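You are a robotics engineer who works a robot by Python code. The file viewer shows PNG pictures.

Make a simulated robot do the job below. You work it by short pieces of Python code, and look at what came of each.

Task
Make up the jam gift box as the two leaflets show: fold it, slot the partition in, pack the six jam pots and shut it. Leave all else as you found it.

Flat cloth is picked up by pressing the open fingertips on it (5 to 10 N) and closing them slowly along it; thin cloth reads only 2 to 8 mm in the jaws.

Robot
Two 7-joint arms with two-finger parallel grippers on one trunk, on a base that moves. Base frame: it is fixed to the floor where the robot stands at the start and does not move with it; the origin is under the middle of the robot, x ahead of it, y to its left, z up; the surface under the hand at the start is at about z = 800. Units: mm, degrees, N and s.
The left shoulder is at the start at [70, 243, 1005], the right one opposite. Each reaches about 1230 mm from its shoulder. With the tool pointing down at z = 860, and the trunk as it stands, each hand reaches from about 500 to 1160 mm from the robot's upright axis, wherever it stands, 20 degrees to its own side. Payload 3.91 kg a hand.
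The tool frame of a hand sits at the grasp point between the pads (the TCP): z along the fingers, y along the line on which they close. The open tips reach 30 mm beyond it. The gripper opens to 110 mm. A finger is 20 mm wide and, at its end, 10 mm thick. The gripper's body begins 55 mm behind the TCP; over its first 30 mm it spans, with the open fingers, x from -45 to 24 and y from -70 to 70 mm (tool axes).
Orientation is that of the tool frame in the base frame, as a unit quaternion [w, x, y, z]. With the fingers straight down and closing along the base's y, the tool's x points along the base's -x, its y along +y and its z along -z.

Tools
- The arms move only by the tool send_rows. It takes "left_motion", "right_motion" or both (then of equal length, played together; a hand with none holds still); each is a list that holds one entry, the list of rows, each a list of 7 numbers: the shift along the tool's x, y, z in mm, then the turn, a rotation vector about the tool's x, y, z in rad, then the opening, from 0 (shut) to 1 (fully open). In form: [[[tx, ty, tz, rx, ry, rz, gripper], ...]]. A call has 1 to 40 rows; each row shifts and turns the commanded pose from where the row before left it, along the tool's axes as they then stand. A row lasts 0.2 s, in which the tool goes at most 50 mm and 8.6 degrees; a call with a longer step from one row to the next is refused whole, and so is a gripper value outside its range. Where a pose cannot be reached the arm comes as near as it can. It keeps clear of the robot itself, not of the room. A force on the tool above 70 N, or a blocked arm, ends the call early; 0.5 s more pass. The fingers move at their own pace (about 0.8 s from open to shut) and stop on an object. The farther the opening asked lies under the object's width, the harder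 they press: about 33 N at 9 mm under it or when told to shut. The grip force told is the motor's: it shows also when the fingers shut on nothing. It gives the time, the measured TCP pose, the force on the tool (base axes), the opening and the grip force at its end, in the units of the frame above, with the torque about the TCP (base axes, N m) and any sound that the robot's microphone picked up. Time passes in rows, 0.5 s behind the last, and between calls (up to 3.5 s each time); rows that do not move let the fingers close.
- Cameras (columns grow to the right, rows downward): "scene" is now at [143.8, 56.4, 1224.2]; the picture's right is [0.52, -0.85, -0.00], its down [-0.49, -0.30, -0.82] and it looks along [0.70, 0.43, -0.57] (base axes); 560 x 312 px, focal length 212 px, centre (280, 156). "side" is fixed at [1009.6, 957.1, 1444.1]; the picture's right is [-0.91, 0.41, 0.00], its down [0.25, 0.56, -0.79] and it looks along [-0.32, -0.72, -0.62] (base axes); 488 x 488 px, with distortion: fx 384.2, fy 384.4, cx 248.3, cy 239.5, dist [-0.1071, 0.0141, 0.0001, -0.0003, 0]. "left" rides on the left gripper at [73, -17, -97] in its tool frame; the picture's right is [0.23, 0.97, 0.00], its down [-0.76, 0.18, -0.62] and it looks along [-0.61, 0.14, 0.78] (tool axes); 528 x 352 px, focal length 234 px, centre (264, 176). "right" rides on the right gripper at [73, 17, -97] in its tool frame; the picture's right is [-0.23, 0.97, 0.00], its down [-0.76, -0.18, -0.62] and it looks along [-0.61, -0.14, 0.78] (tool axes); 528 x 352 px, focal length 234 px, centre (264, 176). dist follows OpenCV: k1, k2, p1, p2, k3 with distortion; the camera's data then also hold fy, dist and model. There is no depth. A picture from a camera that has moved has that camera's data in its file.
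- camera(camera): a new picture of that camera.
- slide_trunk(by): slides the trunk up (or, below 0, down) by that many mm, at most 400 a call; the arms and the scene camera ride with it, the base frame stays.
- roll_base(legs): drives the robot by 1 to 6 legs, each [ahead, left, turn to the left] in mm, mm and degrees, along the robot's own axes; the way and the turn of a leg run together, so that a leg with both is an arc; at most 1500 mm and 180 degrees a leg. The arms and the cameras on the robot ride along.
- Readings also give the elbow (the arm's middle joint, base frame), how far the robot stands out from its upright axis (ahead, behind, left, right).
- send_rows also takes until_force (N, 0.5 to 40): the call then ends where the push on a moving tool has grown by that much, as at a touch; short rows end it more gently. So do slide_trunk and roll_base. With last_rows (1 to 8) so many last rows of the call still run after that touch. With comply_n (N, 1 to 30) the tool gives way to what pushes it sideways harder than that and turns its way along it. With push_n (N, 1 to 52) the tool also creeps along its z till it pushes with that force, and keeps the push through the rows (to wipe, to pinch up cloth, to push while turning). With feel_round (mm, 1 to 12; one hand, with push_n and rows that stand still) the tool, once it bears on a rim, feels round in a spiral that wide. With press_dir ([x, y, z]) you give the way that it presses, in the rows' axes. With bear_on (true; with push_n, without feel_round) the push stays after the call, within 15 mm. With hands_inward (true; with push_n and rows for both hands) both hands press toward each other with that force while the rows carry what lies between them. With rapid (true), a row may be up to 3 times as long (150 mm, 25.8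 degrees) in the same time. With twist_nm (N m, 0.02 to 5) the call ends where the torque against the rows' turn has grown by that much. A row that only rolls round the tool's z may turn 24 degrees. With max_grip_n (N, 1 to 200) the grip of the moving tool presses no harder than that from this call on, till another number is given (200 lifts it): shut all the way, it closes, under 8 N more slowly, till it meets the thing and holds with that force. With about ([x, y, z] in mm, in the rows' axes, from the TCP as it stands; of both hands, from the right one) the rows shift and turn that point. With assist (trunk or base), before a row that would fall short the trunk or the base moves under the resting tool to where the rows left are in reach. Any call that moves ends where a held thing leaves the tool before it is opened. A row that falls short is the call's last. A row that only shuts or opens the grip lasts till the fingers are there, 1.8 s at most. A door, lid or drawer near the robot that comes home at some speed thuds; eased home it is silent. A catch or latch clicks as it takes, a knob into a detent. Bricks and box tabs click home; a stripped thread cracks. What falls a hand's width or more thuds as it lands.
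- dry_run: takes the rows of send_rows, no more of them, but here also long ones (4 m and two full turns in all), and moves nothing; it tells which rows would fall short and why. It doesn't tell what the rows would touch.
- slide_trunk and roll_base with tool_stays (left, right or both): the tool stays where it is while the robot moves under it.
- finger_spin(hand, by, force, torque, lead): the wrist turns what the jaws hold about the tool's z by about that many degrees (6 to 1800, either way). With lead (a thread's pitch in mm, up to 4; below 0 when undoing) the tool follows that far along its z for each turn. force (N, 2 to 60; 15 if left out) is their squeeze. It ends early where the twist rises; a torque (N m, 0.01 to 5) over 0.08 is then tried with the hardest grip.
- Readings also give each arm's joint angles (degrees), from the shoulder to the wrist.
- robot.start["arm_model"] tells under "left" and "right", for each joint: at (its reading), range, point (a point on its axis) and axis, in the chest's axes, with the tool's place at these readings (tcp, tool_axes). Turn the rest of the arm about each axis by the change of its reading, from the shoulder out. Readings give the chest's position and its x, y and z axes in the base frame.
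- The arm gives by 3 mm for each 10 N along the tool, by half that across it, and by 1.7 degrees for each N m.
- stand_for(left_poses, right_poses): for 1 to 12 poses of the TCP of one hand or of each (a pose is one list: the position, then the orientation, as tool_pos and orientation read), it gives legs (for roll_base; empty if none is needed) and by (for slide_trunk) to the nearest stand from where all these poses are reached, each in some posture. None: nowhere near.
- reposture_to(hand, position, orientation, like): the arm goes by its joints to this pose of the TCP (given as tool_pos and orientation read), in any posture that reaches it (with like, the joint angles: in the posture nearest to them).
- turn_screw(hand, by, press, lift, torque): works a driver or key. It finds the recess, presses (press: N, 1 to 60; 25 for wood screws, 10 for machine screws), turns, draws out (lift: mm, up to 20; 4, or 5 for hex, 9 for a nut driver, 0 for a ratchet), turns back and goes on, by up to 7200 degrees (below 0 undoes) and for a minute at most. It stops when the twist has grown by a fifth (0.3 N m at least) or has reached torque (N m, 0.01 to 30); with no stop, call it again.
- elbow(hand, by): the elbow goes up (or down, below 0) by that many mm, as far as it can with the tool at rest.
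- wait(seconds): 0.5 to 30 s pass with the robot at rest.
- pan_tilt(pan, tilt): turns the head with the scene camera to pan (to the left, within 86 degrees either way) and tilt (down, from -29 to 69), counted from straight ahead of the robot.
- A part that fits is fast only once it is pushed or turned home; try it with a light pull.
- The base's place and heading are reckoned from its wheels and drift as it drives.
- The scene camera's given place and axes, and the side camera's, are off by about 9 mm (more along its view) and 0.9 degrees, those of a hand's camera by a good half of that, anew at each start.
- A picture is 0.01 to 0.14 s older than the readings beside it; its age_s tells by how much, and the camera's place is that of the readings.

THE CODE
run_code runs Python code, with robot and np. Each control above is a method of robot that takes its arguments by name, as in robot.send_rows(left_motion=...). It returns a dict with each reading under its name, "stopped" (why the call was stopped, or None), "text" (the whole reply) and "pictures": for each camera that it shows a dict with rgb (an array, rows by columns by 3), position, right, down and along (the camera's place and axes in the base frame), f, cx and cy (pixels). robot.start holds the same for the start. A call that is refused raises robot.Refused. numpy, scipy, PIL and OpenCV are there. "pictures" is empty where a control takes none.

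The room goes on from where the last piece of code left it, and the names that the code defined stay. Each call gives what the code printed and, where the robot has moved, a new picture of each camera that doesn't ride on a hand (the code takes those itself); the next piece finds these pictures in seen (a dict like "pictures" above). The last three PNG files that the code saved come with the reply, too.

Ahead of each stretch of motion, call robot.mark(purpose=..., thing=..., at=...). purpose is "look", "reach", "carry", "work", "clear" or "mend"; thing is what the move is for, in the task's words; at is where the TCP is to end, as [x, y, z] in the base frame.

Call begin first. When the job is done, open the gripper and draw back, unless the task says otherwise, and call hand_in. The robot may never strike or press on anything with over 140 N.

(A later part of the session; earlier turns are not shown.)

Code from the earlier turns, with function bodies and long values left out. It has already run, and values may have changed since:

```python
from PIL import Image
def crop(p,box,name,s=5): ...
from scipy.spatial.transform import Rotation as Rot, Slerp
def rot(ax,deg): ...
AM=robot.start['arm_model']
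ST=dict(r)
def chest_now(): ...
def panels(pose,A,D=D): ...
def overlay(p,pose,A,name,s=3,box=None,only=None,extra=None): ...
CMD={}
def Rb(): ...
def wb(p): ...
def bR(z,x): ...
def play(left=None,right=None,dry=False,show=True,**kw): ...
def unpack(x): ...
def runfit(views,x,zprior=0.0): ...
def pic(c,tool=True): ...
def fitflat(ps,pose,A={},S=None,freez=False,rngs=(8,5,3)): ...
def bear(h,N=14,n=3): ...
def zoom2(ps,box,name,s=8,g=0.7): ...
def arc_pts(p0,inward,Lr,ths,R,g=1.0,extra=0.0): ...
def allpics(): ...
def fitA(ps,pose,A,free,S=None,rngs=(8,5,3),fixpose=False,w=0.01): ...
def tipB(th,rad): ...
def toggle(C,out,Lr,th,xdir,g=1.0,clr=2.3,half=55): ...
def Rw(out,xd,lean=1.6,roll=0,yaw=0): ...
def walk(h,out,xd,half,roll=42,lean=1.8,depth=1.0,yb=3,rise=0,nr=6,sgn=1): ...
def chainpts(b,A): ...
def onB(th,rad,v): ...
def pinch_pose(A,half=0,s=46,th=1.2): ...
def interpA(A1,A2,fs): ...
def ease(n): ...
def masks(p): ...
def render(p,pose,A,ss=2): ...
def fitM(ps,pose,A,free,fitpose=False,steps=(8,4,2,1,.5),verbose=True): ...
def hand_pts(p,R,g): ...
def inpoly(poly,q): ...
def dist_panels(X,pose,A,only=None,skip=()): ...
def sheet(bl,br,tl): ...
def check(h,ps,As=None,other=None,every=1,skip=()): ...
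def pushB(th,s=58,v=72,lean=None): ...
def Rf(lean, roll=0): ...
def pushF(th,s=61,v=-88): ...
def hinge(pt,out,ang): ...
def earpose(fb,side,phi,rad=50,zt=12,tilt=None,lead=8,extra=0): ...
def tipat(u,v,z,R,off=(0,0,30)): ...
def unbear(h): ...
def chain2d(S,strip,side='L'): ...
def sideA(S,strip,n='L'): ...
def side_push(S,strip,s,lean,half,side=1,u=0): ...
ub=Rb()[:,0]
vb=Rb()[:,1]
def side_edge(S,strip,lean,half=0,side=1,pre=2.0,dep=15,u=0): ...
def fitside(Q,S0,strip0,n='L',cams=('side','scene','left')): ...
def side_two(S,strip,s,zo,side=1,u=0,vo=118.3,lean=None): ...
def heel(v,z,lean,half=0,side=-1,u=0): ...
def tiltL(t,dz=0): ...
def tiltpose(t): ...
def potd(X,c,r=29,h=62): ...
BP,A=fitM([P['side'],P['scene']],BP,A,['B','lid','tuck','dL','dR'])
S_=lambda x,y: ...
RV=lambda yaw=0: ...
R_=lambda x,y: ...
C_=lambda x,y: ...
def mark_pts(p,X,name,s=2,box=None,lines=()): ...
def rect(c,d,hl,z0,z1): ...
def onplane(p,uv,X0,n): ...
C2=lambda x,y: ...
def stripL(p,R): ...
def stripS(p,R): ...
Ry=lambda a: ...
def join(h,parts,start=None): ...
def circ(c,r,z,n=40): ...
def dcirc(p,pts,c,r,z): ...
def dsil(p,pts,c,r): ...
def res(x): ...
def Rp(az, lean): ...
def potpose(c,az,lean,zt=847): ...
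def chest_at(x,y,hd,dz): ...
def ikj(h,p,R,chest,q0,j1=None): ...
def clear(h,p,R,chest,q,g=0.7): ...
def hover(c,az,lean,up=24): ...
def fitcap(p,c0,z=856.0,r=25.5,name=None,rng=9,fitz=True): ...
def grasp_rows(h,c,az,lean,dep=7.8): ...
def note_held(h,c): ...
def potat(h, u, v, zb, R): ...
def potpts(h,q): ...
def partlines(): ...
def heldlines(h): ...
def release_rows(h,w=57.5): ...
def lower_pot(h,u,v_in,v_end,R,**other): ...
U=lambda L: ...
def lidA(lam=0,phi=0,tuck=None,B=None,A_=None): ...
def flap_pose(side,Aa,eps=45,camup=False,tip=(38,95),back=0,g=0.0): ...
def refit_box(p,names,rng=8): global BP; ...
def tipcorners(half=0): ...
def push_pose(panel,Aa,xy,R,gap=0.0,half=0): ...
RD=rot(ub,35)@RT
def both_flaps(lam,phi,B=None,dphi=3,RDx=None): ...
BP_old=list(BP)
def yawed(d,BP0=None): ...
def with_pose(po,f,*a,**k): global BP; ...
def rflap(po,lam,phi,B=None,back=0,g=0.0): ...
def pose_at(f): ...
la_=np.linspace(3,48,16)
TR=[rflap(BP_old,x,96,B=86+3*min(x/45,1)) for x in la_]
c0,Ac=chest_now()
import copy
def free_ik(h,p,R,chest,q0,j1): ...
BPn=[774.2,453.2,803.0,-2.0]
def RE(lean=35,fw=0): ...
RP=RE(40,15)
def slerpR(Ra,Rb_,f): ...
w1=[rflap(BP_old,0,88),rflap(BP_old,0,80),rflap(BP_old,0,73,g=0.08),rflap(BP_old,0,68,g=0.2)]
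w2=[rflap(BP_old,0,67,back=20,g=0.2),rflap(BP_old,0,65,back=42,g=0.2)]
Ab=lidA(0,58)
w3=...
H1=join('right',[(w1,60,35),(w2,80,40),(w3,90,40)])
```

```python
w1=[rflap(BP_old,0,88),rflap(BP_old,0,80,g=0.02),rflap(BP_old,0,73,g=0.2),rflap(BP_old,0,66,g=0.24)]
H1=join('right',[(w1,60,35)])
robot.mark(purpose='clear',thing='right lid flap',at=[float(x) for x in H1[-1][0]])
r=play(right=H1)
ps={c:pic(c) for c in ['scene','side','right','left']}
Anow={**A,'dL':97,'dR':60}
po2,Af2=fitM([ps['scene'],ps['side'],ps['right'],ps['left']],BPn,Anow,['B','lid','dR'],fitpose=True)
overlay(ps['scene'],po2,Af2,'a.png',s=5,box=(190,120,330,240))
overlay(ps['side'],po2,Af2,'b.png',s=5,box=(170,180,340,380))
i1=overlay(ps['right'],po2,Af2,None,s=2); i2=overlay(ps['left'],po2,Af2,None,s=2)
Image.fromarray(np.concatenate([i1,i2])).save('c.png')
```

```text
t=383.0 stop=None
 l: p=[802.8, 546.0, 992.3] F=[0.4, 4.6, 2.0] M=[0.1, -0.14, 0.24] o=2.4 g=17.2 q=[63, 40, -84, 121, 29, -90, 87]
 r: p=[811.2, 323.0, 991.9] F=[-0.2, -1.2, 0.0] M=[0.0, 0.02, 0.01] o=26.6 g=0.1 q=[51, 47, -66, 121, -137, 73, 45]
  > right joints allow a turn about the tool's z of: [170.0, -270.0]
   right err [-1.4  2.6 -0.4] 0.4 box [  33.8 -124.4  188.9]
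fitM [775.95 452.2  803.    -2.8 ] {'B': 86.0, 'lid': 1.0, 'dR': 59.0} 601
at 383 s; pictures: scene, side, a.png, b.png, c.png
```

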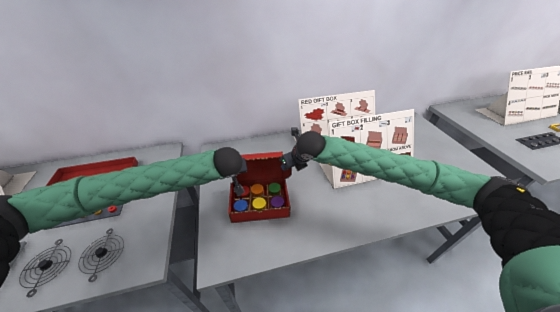

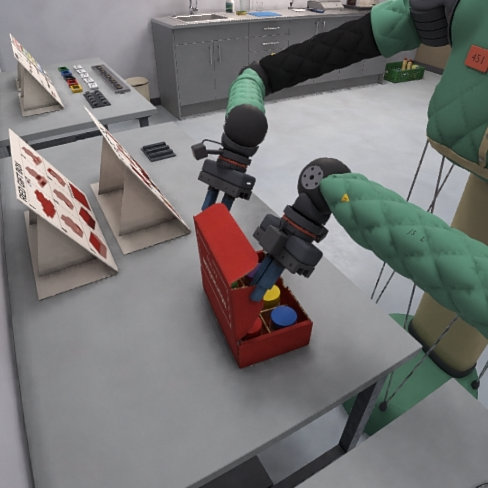

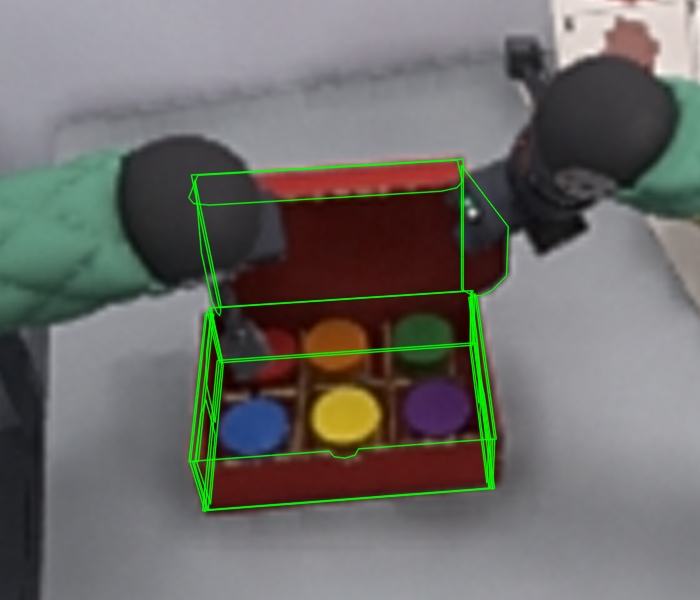

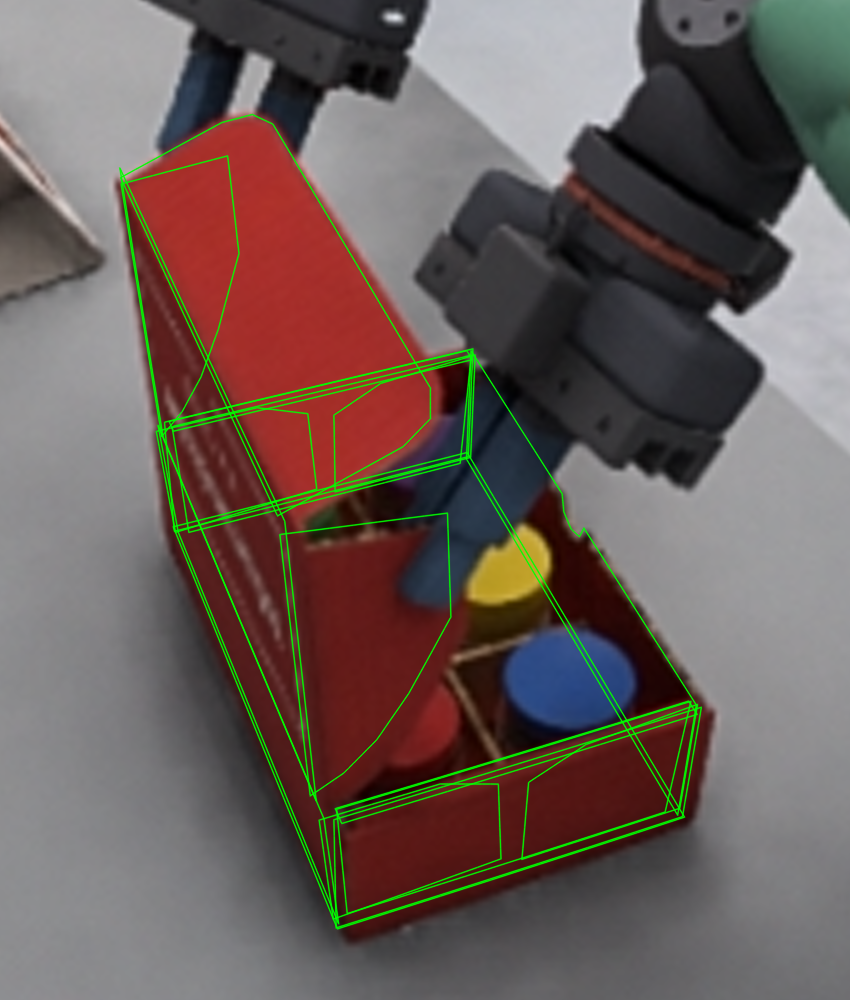

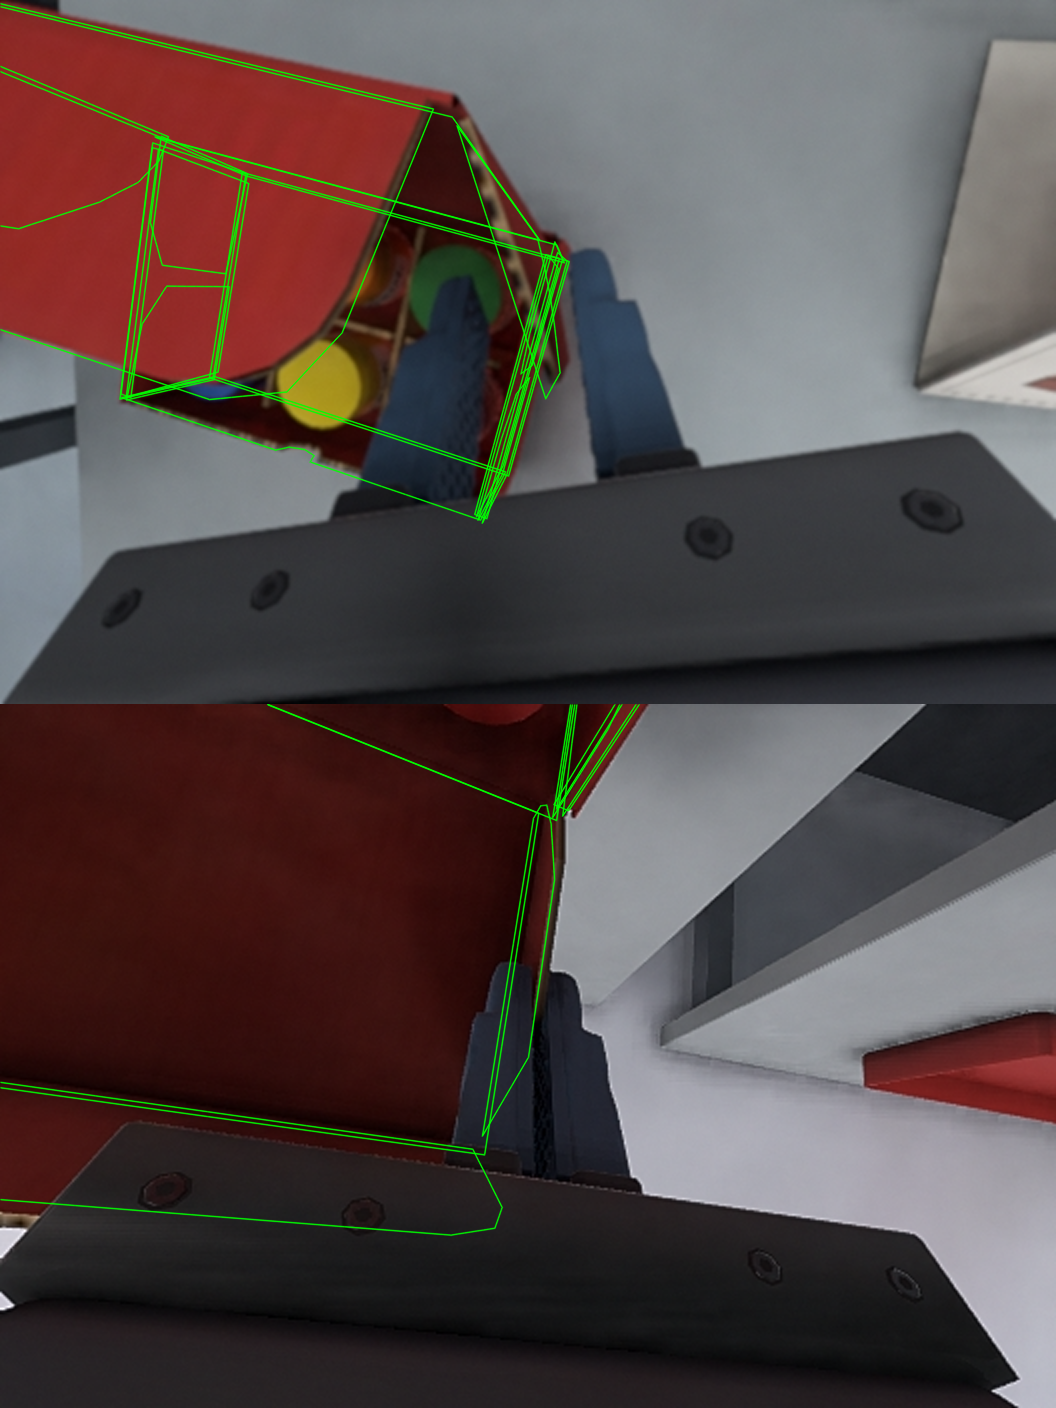

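```python
BP=list(BPn)
ub=Rb()[:,0].copy(); vb=Rb()[:,1].copy()
RP=RE(40,15)
w2=[rflap(BP_old,0,65,back=20,g=0.24),rflap(BP_old,0,63,back=42,g=0.22)]
Ab=lidA(0,57)
w3=[push_pose('dR',Ab,(64,136),slerpR(w2[-1][1],RP,0.45),12,3), push_pose('dR',Ab,(52,116),slerpR(w2[-1][1],RP,0.85),13,0), push_pose('dR',Ab,(43,99),RP,6,0)]
w4=[push_pose('dR',lidA(0,ph),(42,97),RP,0,0) for ph in (62,72,82,92,100)]
H2=join('right',[(w2,80,40),(w3,90,40),(w4,40,40)])
print(len(H2))
check('right',H2,As={**A,'dL':97,'dR':58},every=2)
robot.mark(purpose='work',thing='right lid flap',at=[float(x) for x in H2[-1][0]])
r=play(right=H2)
ps={c:pic(c) for c in ['scene','side','right','left']}
Anow={**A,'dL':97,'dR':100}
overlay(ps['scene'],BP,Anow,'a.png',s=5,box=(190,120,330,240))
overlay(ps['side'],BP,Anow,'b.png',s=5,box=(170,180,340,380))
i1=overlay(ps['right'],BP,Anow,None,s=2); i2=overlay(ps['left'],BP,Anow,None,s=2)
Image.fromarray(np.concatenate([i1,i2])).save('c.png')
```

```text
16
0 [  39 -134  196] fing (9, 'dR') body (30, 'tuck') cam (66, 'tuck') arm (120, 'tuck') hands 92 leaf 159 zmin 167 q [51, 47, -66, 120, -136, 72, 44] 
2 [  26 -144  223] fing (11, 'dR') body (63, 'tuck') cam (97, 'tuck') arm (152, 'tuck') hands 102 leaf 169 zmin 194 q [53, 49, -65, 123, -133, 73, 42] 
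4 [  32 -168  229] fing (18, 'dR') body (79, 'tuck') cam (120, 'tuck') arm (173, 'tuck') hands 137 leaf 142 zmin 198 q [50, 52, -61, 121, -123, 68, 46] 
6 [  42 -175  225] fing (20, 'dR') body (84, 'tuck') cam (133, 'tuck') arm (180, 'tuck') hands 155 leaf 117 zmin 194 q [48, 53, -57, 118, -114, 63, 51] 
8 [  50 -169  199] fing (11, 'dR') body (69, 'tuck') cam (126, 'tuck') arm (163, 'dR') hands 159 leaf 82 zmin 170 q [44, 52, -55, 114, -108, 57, 55] 
10 [  46 -155  188] fing (0, 'dR') body (55, 'tuck') cam (111, 'tuck') arm (147, 'dR') hands 147 leaf 85 zmin 160 q [42, 51, -55, 114, -108, 56, 58] 
12 [  37 -142  188] fing (0, 'dR') body (49, 'tuck') cam (99, 'tuck') arm (141, 'dR') hands 133 leaf 99 zmin 160 q [42, 50, -55, 115, -110, 56, 60] 
14 [  34 -127  189] fing (0, 'dR') body (41, 'tuck') cam (87, 'tuck') arm (132, 'tuck') hands 118 leaf 111 zmin 160 q [42, 49, -55, 115, -111, 57, 62] 
15 [  34 -123  189] fing (0, 'dR') body (39, 'tuck') cam (84, 'tuck') arm (129, 'tuck') hands 114 leaf 114 zmin 160 q [42, 48, -56, 115, -111, 57, 62] 
t=386.5 stop=None
 l: p=[803.6, 543.9, 993.5] F=[0.4, 4.7, 1.2] M=[0.11, -0.16, 0.17] o=2.4 g=17.5 q=[63, 40, -84, 121, 29, -90, 87]
 r: p=[802.2, 331.3, 990.6] F=[1.0, -3.3, 1.4] M=[-0.04, -0.06, -0.06] o=0.1 g=19.9 q=[42, 49, -55, 116, -112, 57, 63]
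  > right joints allow a turn about the tool's z of: [150.0, -240.0]
   right err [-1.7  2.2 -0.9] 0.3 box [  32.2 -120.8  187.6]
at 387 s; pictures: scene, side, a.png, b.png, c.png
```

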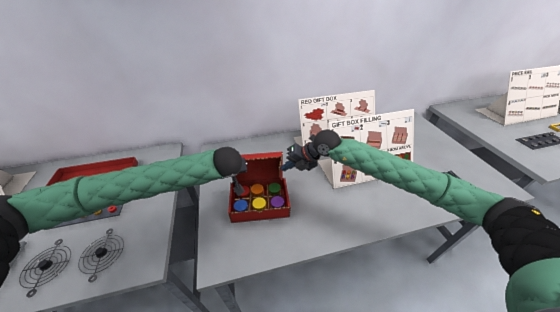

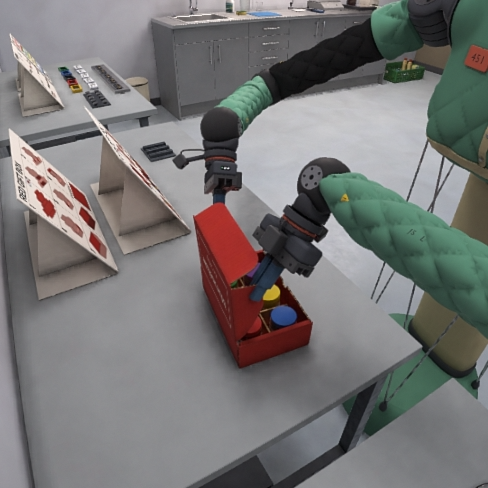

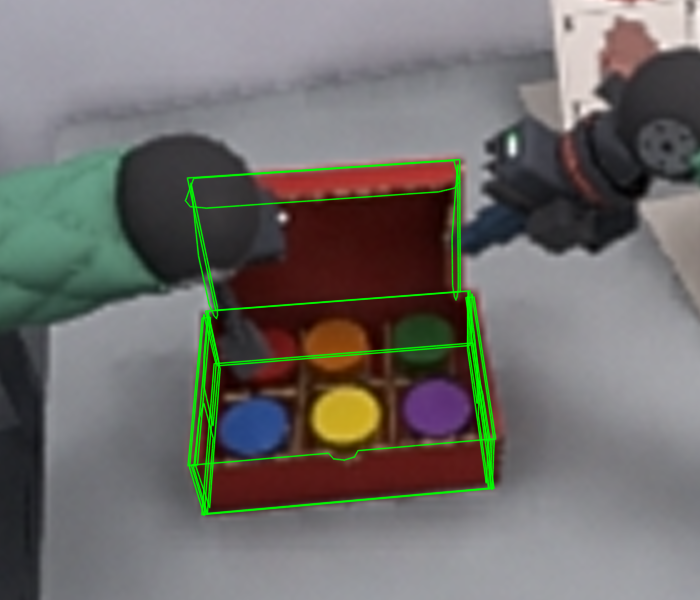

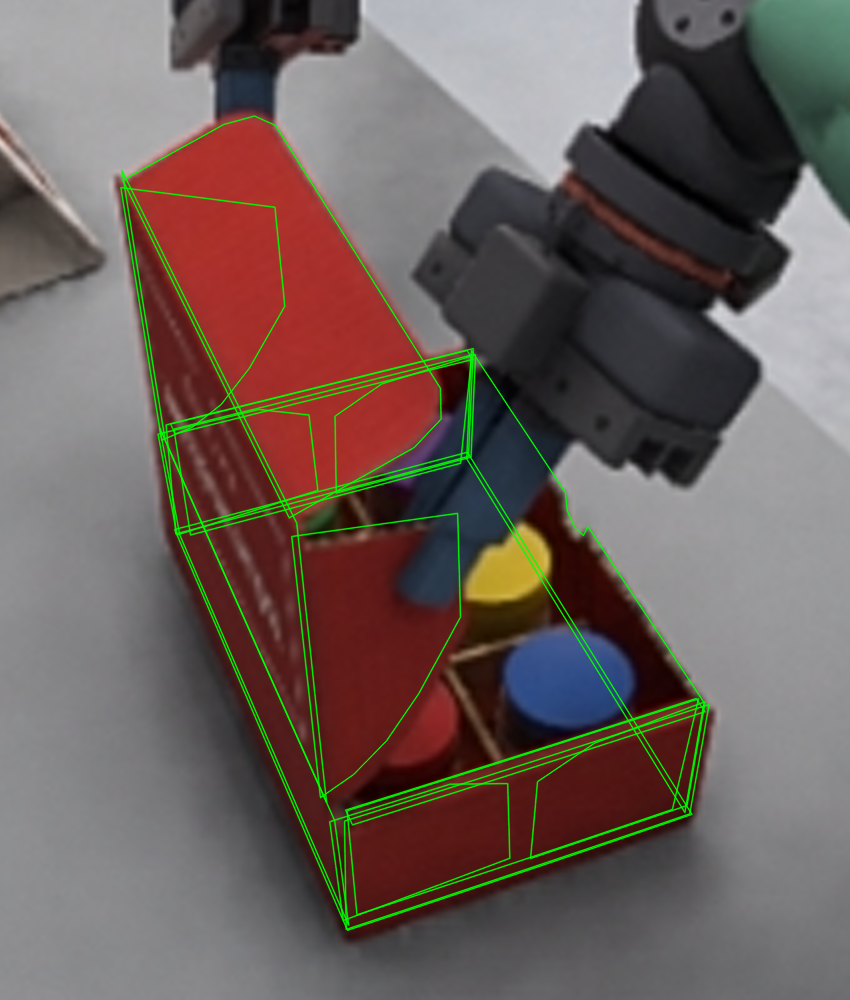

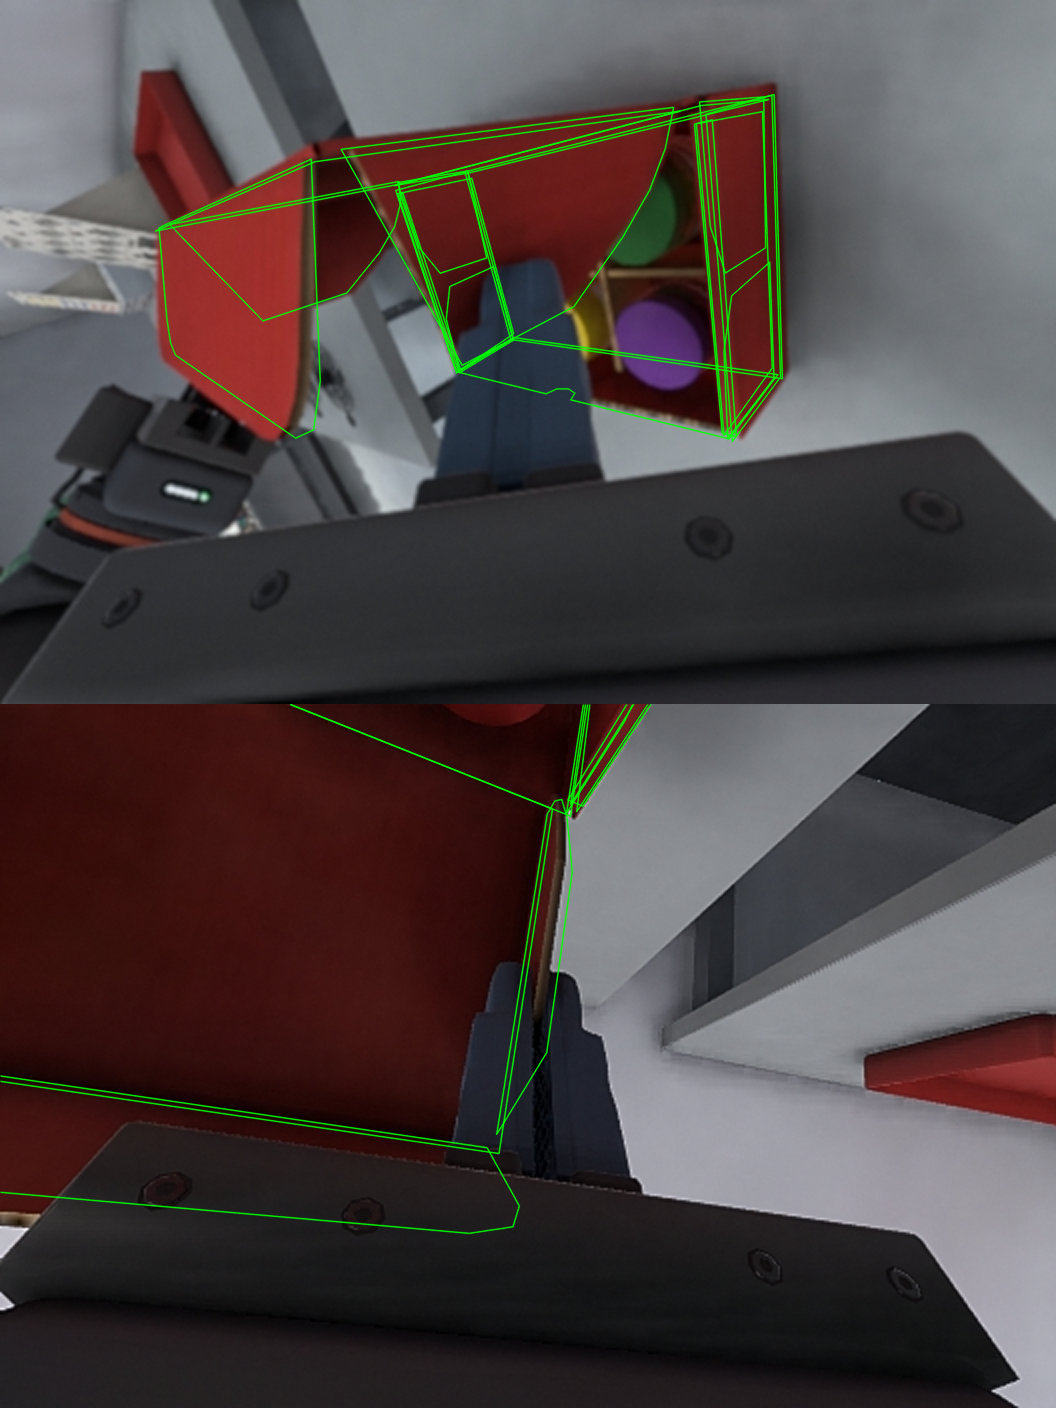

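```python
def Bof(lam): return 86+3*min(lam/45,1)
def ride(pose0,lam0,lam):
    M0=panels(BP,lidA(lam0,97,B=Bof(lam0)))['lid'][0]; M1=panels(BP,lidA(lam,97,B=Bof(lam)))['lid'][0]; T=M1@np.linalg.inv(M0)
    return (T[:3,:3]@pose0[0]+T[:3,3],T[:3,:3]@pose0[1],pose0[2])
L0=CMD['left']
n=12; wts=np.ones(n); wts[0]=wts[-1]=0.5; la_=np.cumsum(wts)/wts.sum()*50
TL=[ride(L0,0,x) for x in la_]; As=[lidA(x,99,B=Bof(x)) for x in la_]
TR=[push_pose('dR',lidA(x,100,B=Bof(x)),(42-3*x/50,97),RP,0,0) for x in la_]
check('left',TL,As=As,other=TR,skip=('dL',)); check('right',TR,As=As,other=TL,skip=('dR',),every=3)
r=play(left=TL,right=TR,dry=True)
for x in (45,50):
    hp=hand_pts(*ride(L0,0,x)); c=np.array([wb(p) for p in hp['cam']]); print(x,'cam u',c[:,0].min().round(),c[:,0].max().round(),'z',c[:,2].min().round(), 'fing z',np.array([wb(p) for p in hp['fing']])[:,2].min().round())
```

```text
0 [ 21  93 186] fing (15, 'tuck') body (11, 'tuck') cam (94, 'tuck') arm (103, 'tuck') hands 115 leaf 369 zmin 159 q [63, 41, -84, 121, 27, -88, 87] 
1 [ 12  93 181] fing (15, 'tuck') body (11, 'tuck') cam (94, 'tuck') arm (103, 'tuck') hands 117 leaf 374 zmin 155 q [61, 41, -85, 123, 20, -87, 90] 
2 [  2  93 175] fing (15, 'tuck') body (11, 'tuck') cam (94, 'tuck') arm (103, 'tuck') hands 118 leaf 379 zmin 150 q [60, 42, -87, 124, 14, -87, 92] 
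3 [ -6  93 169] fing (15, 'tuck') body (11, 'tuck') cam (91, 'F') arm (103, 'tuck') hands 120 leaf 383 zmin 141 q [59, 42, -88, 125, 7, -87, 94] 
4 [-14  93 162] fing (15, 'tuck') body (11, 'tuck') cam (82, 'F') arm (103, 'tuck') hands 122 leaf 386 zmin 123 q [57, 42, -90, 126, 0, -87, 96] 
5 [-22  93 154] fing (15, 'tuck') body (11, 'tuck') cam (75, 'F') arm (103, 'tuck') hands 125 leaf 388 zmin 106 q [56, 42, -91, 126, -7, -87, 98] 
6 [-29  93 146] fing (15, 'tuck') body (11, 'tuck') cam (70, 'F') arm (103, 'tuck') hands 128 leaf 389 zmin 88 q [55, 42, -93, 126, -14, -88, 100] 
7 [-35  93 138] fing (15, 'tuck') body (11, 'tuck') cam (66, 'F') arm (103, 'tuck') hands 129 leaf 390 zmin 69 q [53, 42, -95, 125, -20, -88, 103] 
8 [-41  93 129] fing (15, 'tuck') body (11, 'tuck') cam (63, 'F') arm (103, 'tuck') hands 130 leaf 390 zmin 51 q [52, 42, -96, 124, -27, -88, 105] 
9 [-46  93 119] fing (15, 'tuck') body (11, 'tuck') cam (60, 'F') arm (103, 'tuck') hands 130 leaf 390 zmin 33 q [51, 41, -98, 123, -33, -89, 107] 
10 [-49  93 109] fing (15, 'tuck') body (11, 'tuck') cam (59, 'F') arm (103, 'tuck') hands 131 leaf 389 zmin 15 q [50, 41, -99, 121, -40, -90, 109] 
11 [-51  93 104] fing (15, 'tuck') body (11, 'tuck') cam (59, 'F') arm (103, 'tuck') hands 131 leaf 388 zmin 6 q [49, 41, -100, 120, -43, -90, 111] 
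0 [  30 -123  187] fing (26, 'tuck') body (39, 'tuck') cam (85, 'tuck') arm (128, 'tuck') hands 115 leaf 116 zmin 159 q [42, 48, -55, 116, -112, 57, 62] 
3 [   8 -124  175] fing (25, 'tuck') body (38, 'tuck') cam (84, 'lid') arm (126, 'tuck') hands 120 leaf 126 zmin 147 q [40, 49, -56, 118, -114, 56, 64] 
6 [ -11 -124  158] fing (23, 'lid') body (39, 'tuck') cam (80, 'lid') arm (127, 'tuck') hands 128 leaf 134 zmin 130 q [38, 50, -56, 120, -116, 54, 64] 
9 [ -25 -124  138] fing (18, 'lid') body (39, 'lid') cam (83, 'lid') arm (127, 'lid') hands 130 leaf 137 zmin 110 q [36, 51, -57, 120, -118, 53, 65] 
11 [ -30 -125  127] fing (15, 'lid') body (37, 'lid') cam (86, 'lid') arm (125, 'lid') hands 131 leaf 136 zmin 98 q [35, 51, -57, 120, -119, 52, 65] 
every row is in reach
45 cam u -189.0 -135.0 z 23.0 fing z 100.0
50 cam u -185.0 -135.0 z 4.0 fing z 91.0
at 387 s; pictures: scene, side
```

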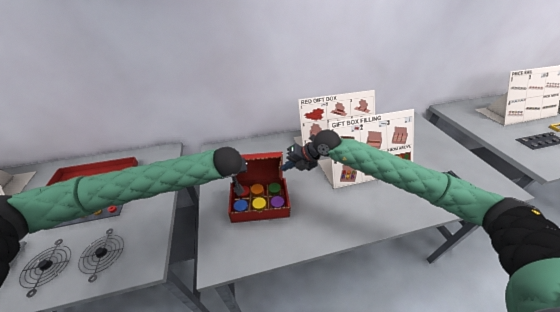

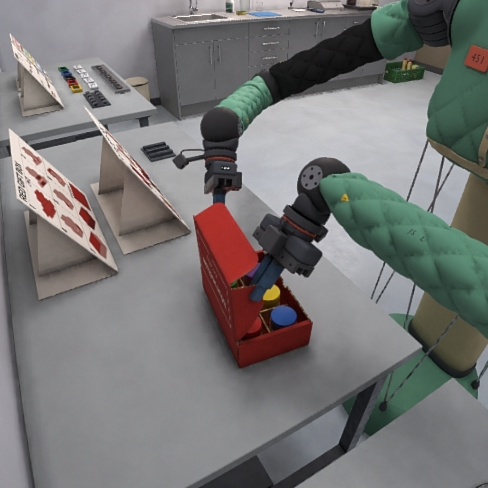

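```python
n=11; wts=np.ones(n); wts[0]=wts[-1]=0.5; la_=np.cumsum(wts)/wts.sum()*45
TL=[ride(L0,0,x) for x in la_]
TR=[push_pose('dR',lidA(x,100,B=Bof(x)),(42-3*x/50,97),RP,0,0) for x in la_]
robot.mark(purpose='work',thing='lid',at=[float(x) for x in TL[-1][0]])
r=play(left=TL,right=TR)
ps={c:pic(c) for c in ['scene','side','right','left']}
Anow=lidA(45,99,B=89)
overlay(ps['scene'],BP,Anow,'a.png',s=5,box=(190,120,330,240))
overlay(ps['side'],BP,Anow,'b.png',s=5,box=(170,200,370,400))
i1=overlay(ps['right'],BP,Anow,None,s=2); i2=overlay(ps['left'],BP,Anow,None,s=2)
Image.fromarray(np.concatenate([i1,i2])).save('c.png')
```

```text
t=389.2 stop=None
 l: p=[729.2, 547.3, 921.1] F=[1.3, 2.5, 6.3] M=[0.1, -0.26, 0.2] o=2.4 g=17.9 q=[50, 41, -98, 122, -36, -90, 107]
 r: p=[741.1, 332.8, 937.0] F=[-2.1, -1.5, -1.3] M=[-0.05, 0.08, 0.05] o=0.1 g=19.8 q=[36, 51, -57, 121, -118, 53, 66]
  > left joints allow a turn about the tool's z of: [320.0, -130.0]
  > right joints allow a turn about the tool's z of: [150.0, -310.0]
   left err [-0.9 -0.2  2.9] 0.6 box [-48.3  92.5 118.1]
   right err [-1.9  3.  -0.8] 0.4 box [ -28.9 -121.5  134. ]
at 389 s; pictures: scene, side, a.png, b.png, c.png
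```

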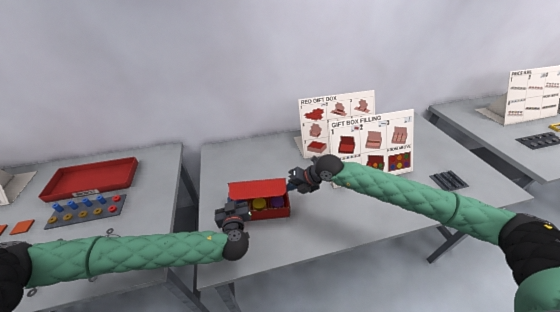

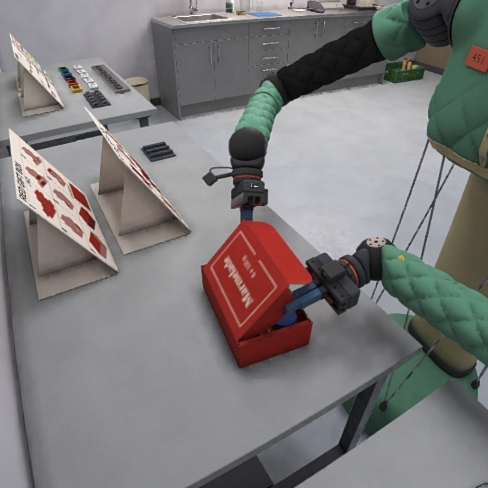

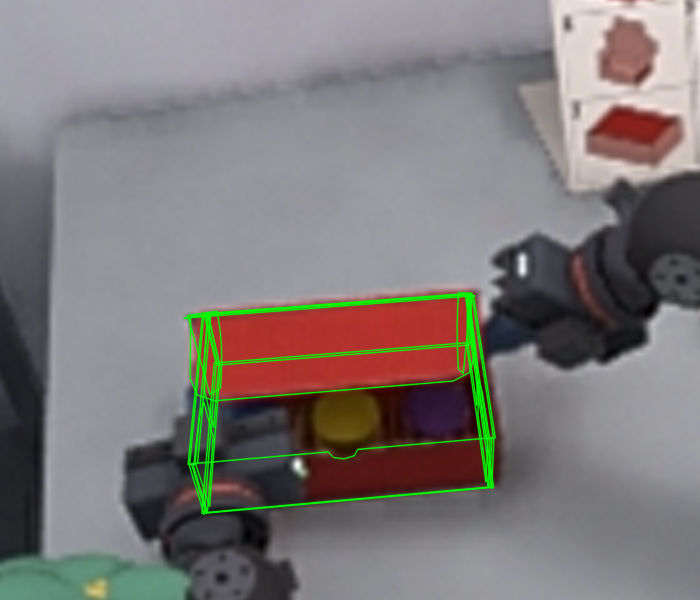

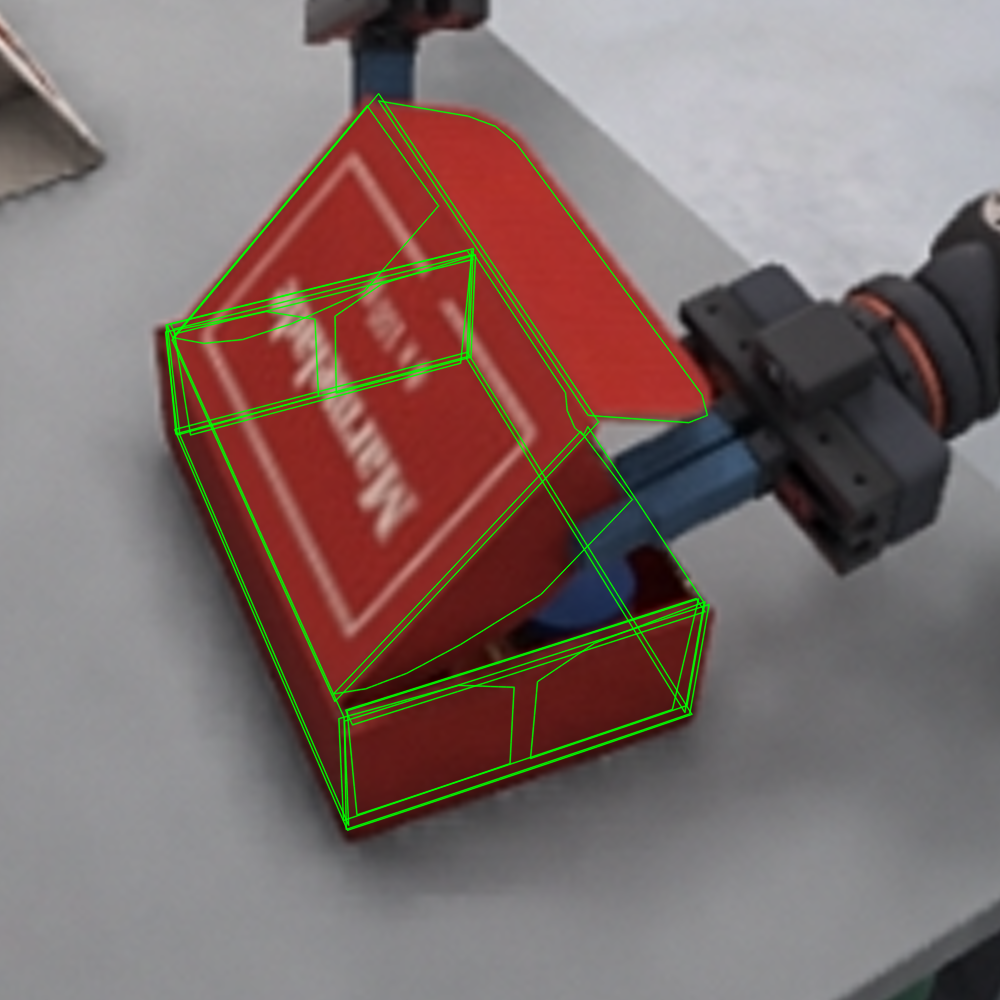

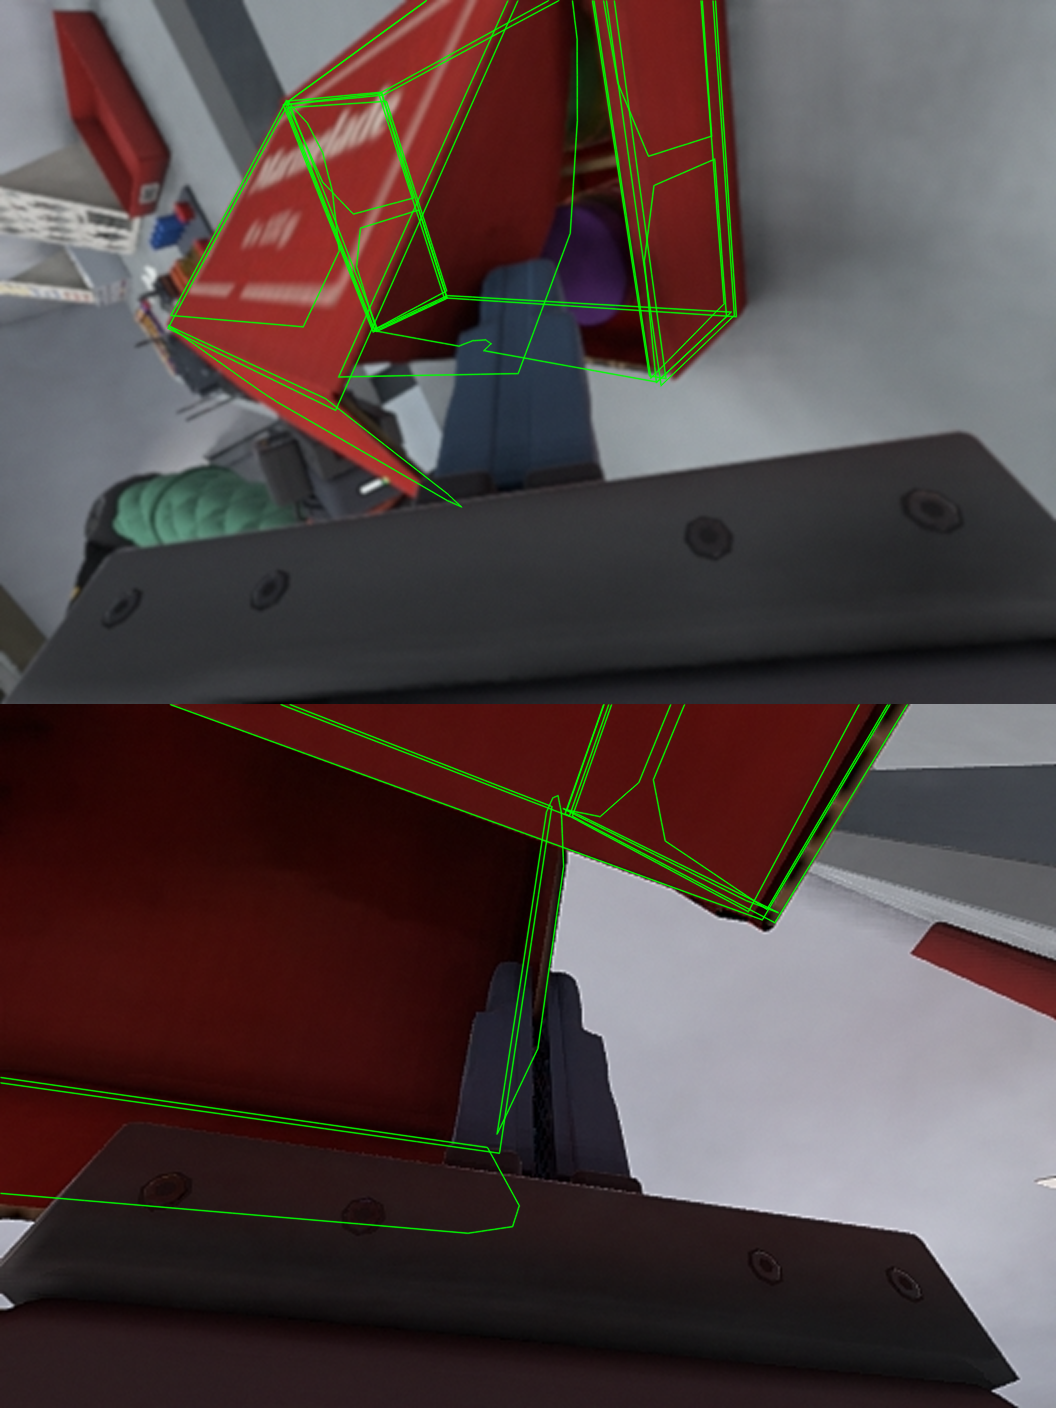

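```python
po2,Af2=fitM([ps['scene'],ps['side'],ps['right']],BP,Anow,['B','lid','dR','tuck'],fitpose=True)
def bright(p,box,name,s=5,gam=0.6):
    im=(255*(p['rgb']/255.)**gam).astype(np.uint8); crop({'rgb':im},box,name,s)
bright(ps['right'],(170,0,400,210),'a.png',5)
bright(ps['side'],(220,280,330,375),'b.png',10)
overlay(ps['right'],po2,Af2,'c.png',s=4,box=(70,0,400,270),only=('lid','dR','tuck','rR','SR','iR','F'))
```

```text
fitM [775.2  451.95 803.    -0.8 ] {'B': 89.0, 'lid': 43.5, 'dR': 121.5, 'tuck': 68.5} 424
at 389 s; pictures: a.png, b.png, c.png
```

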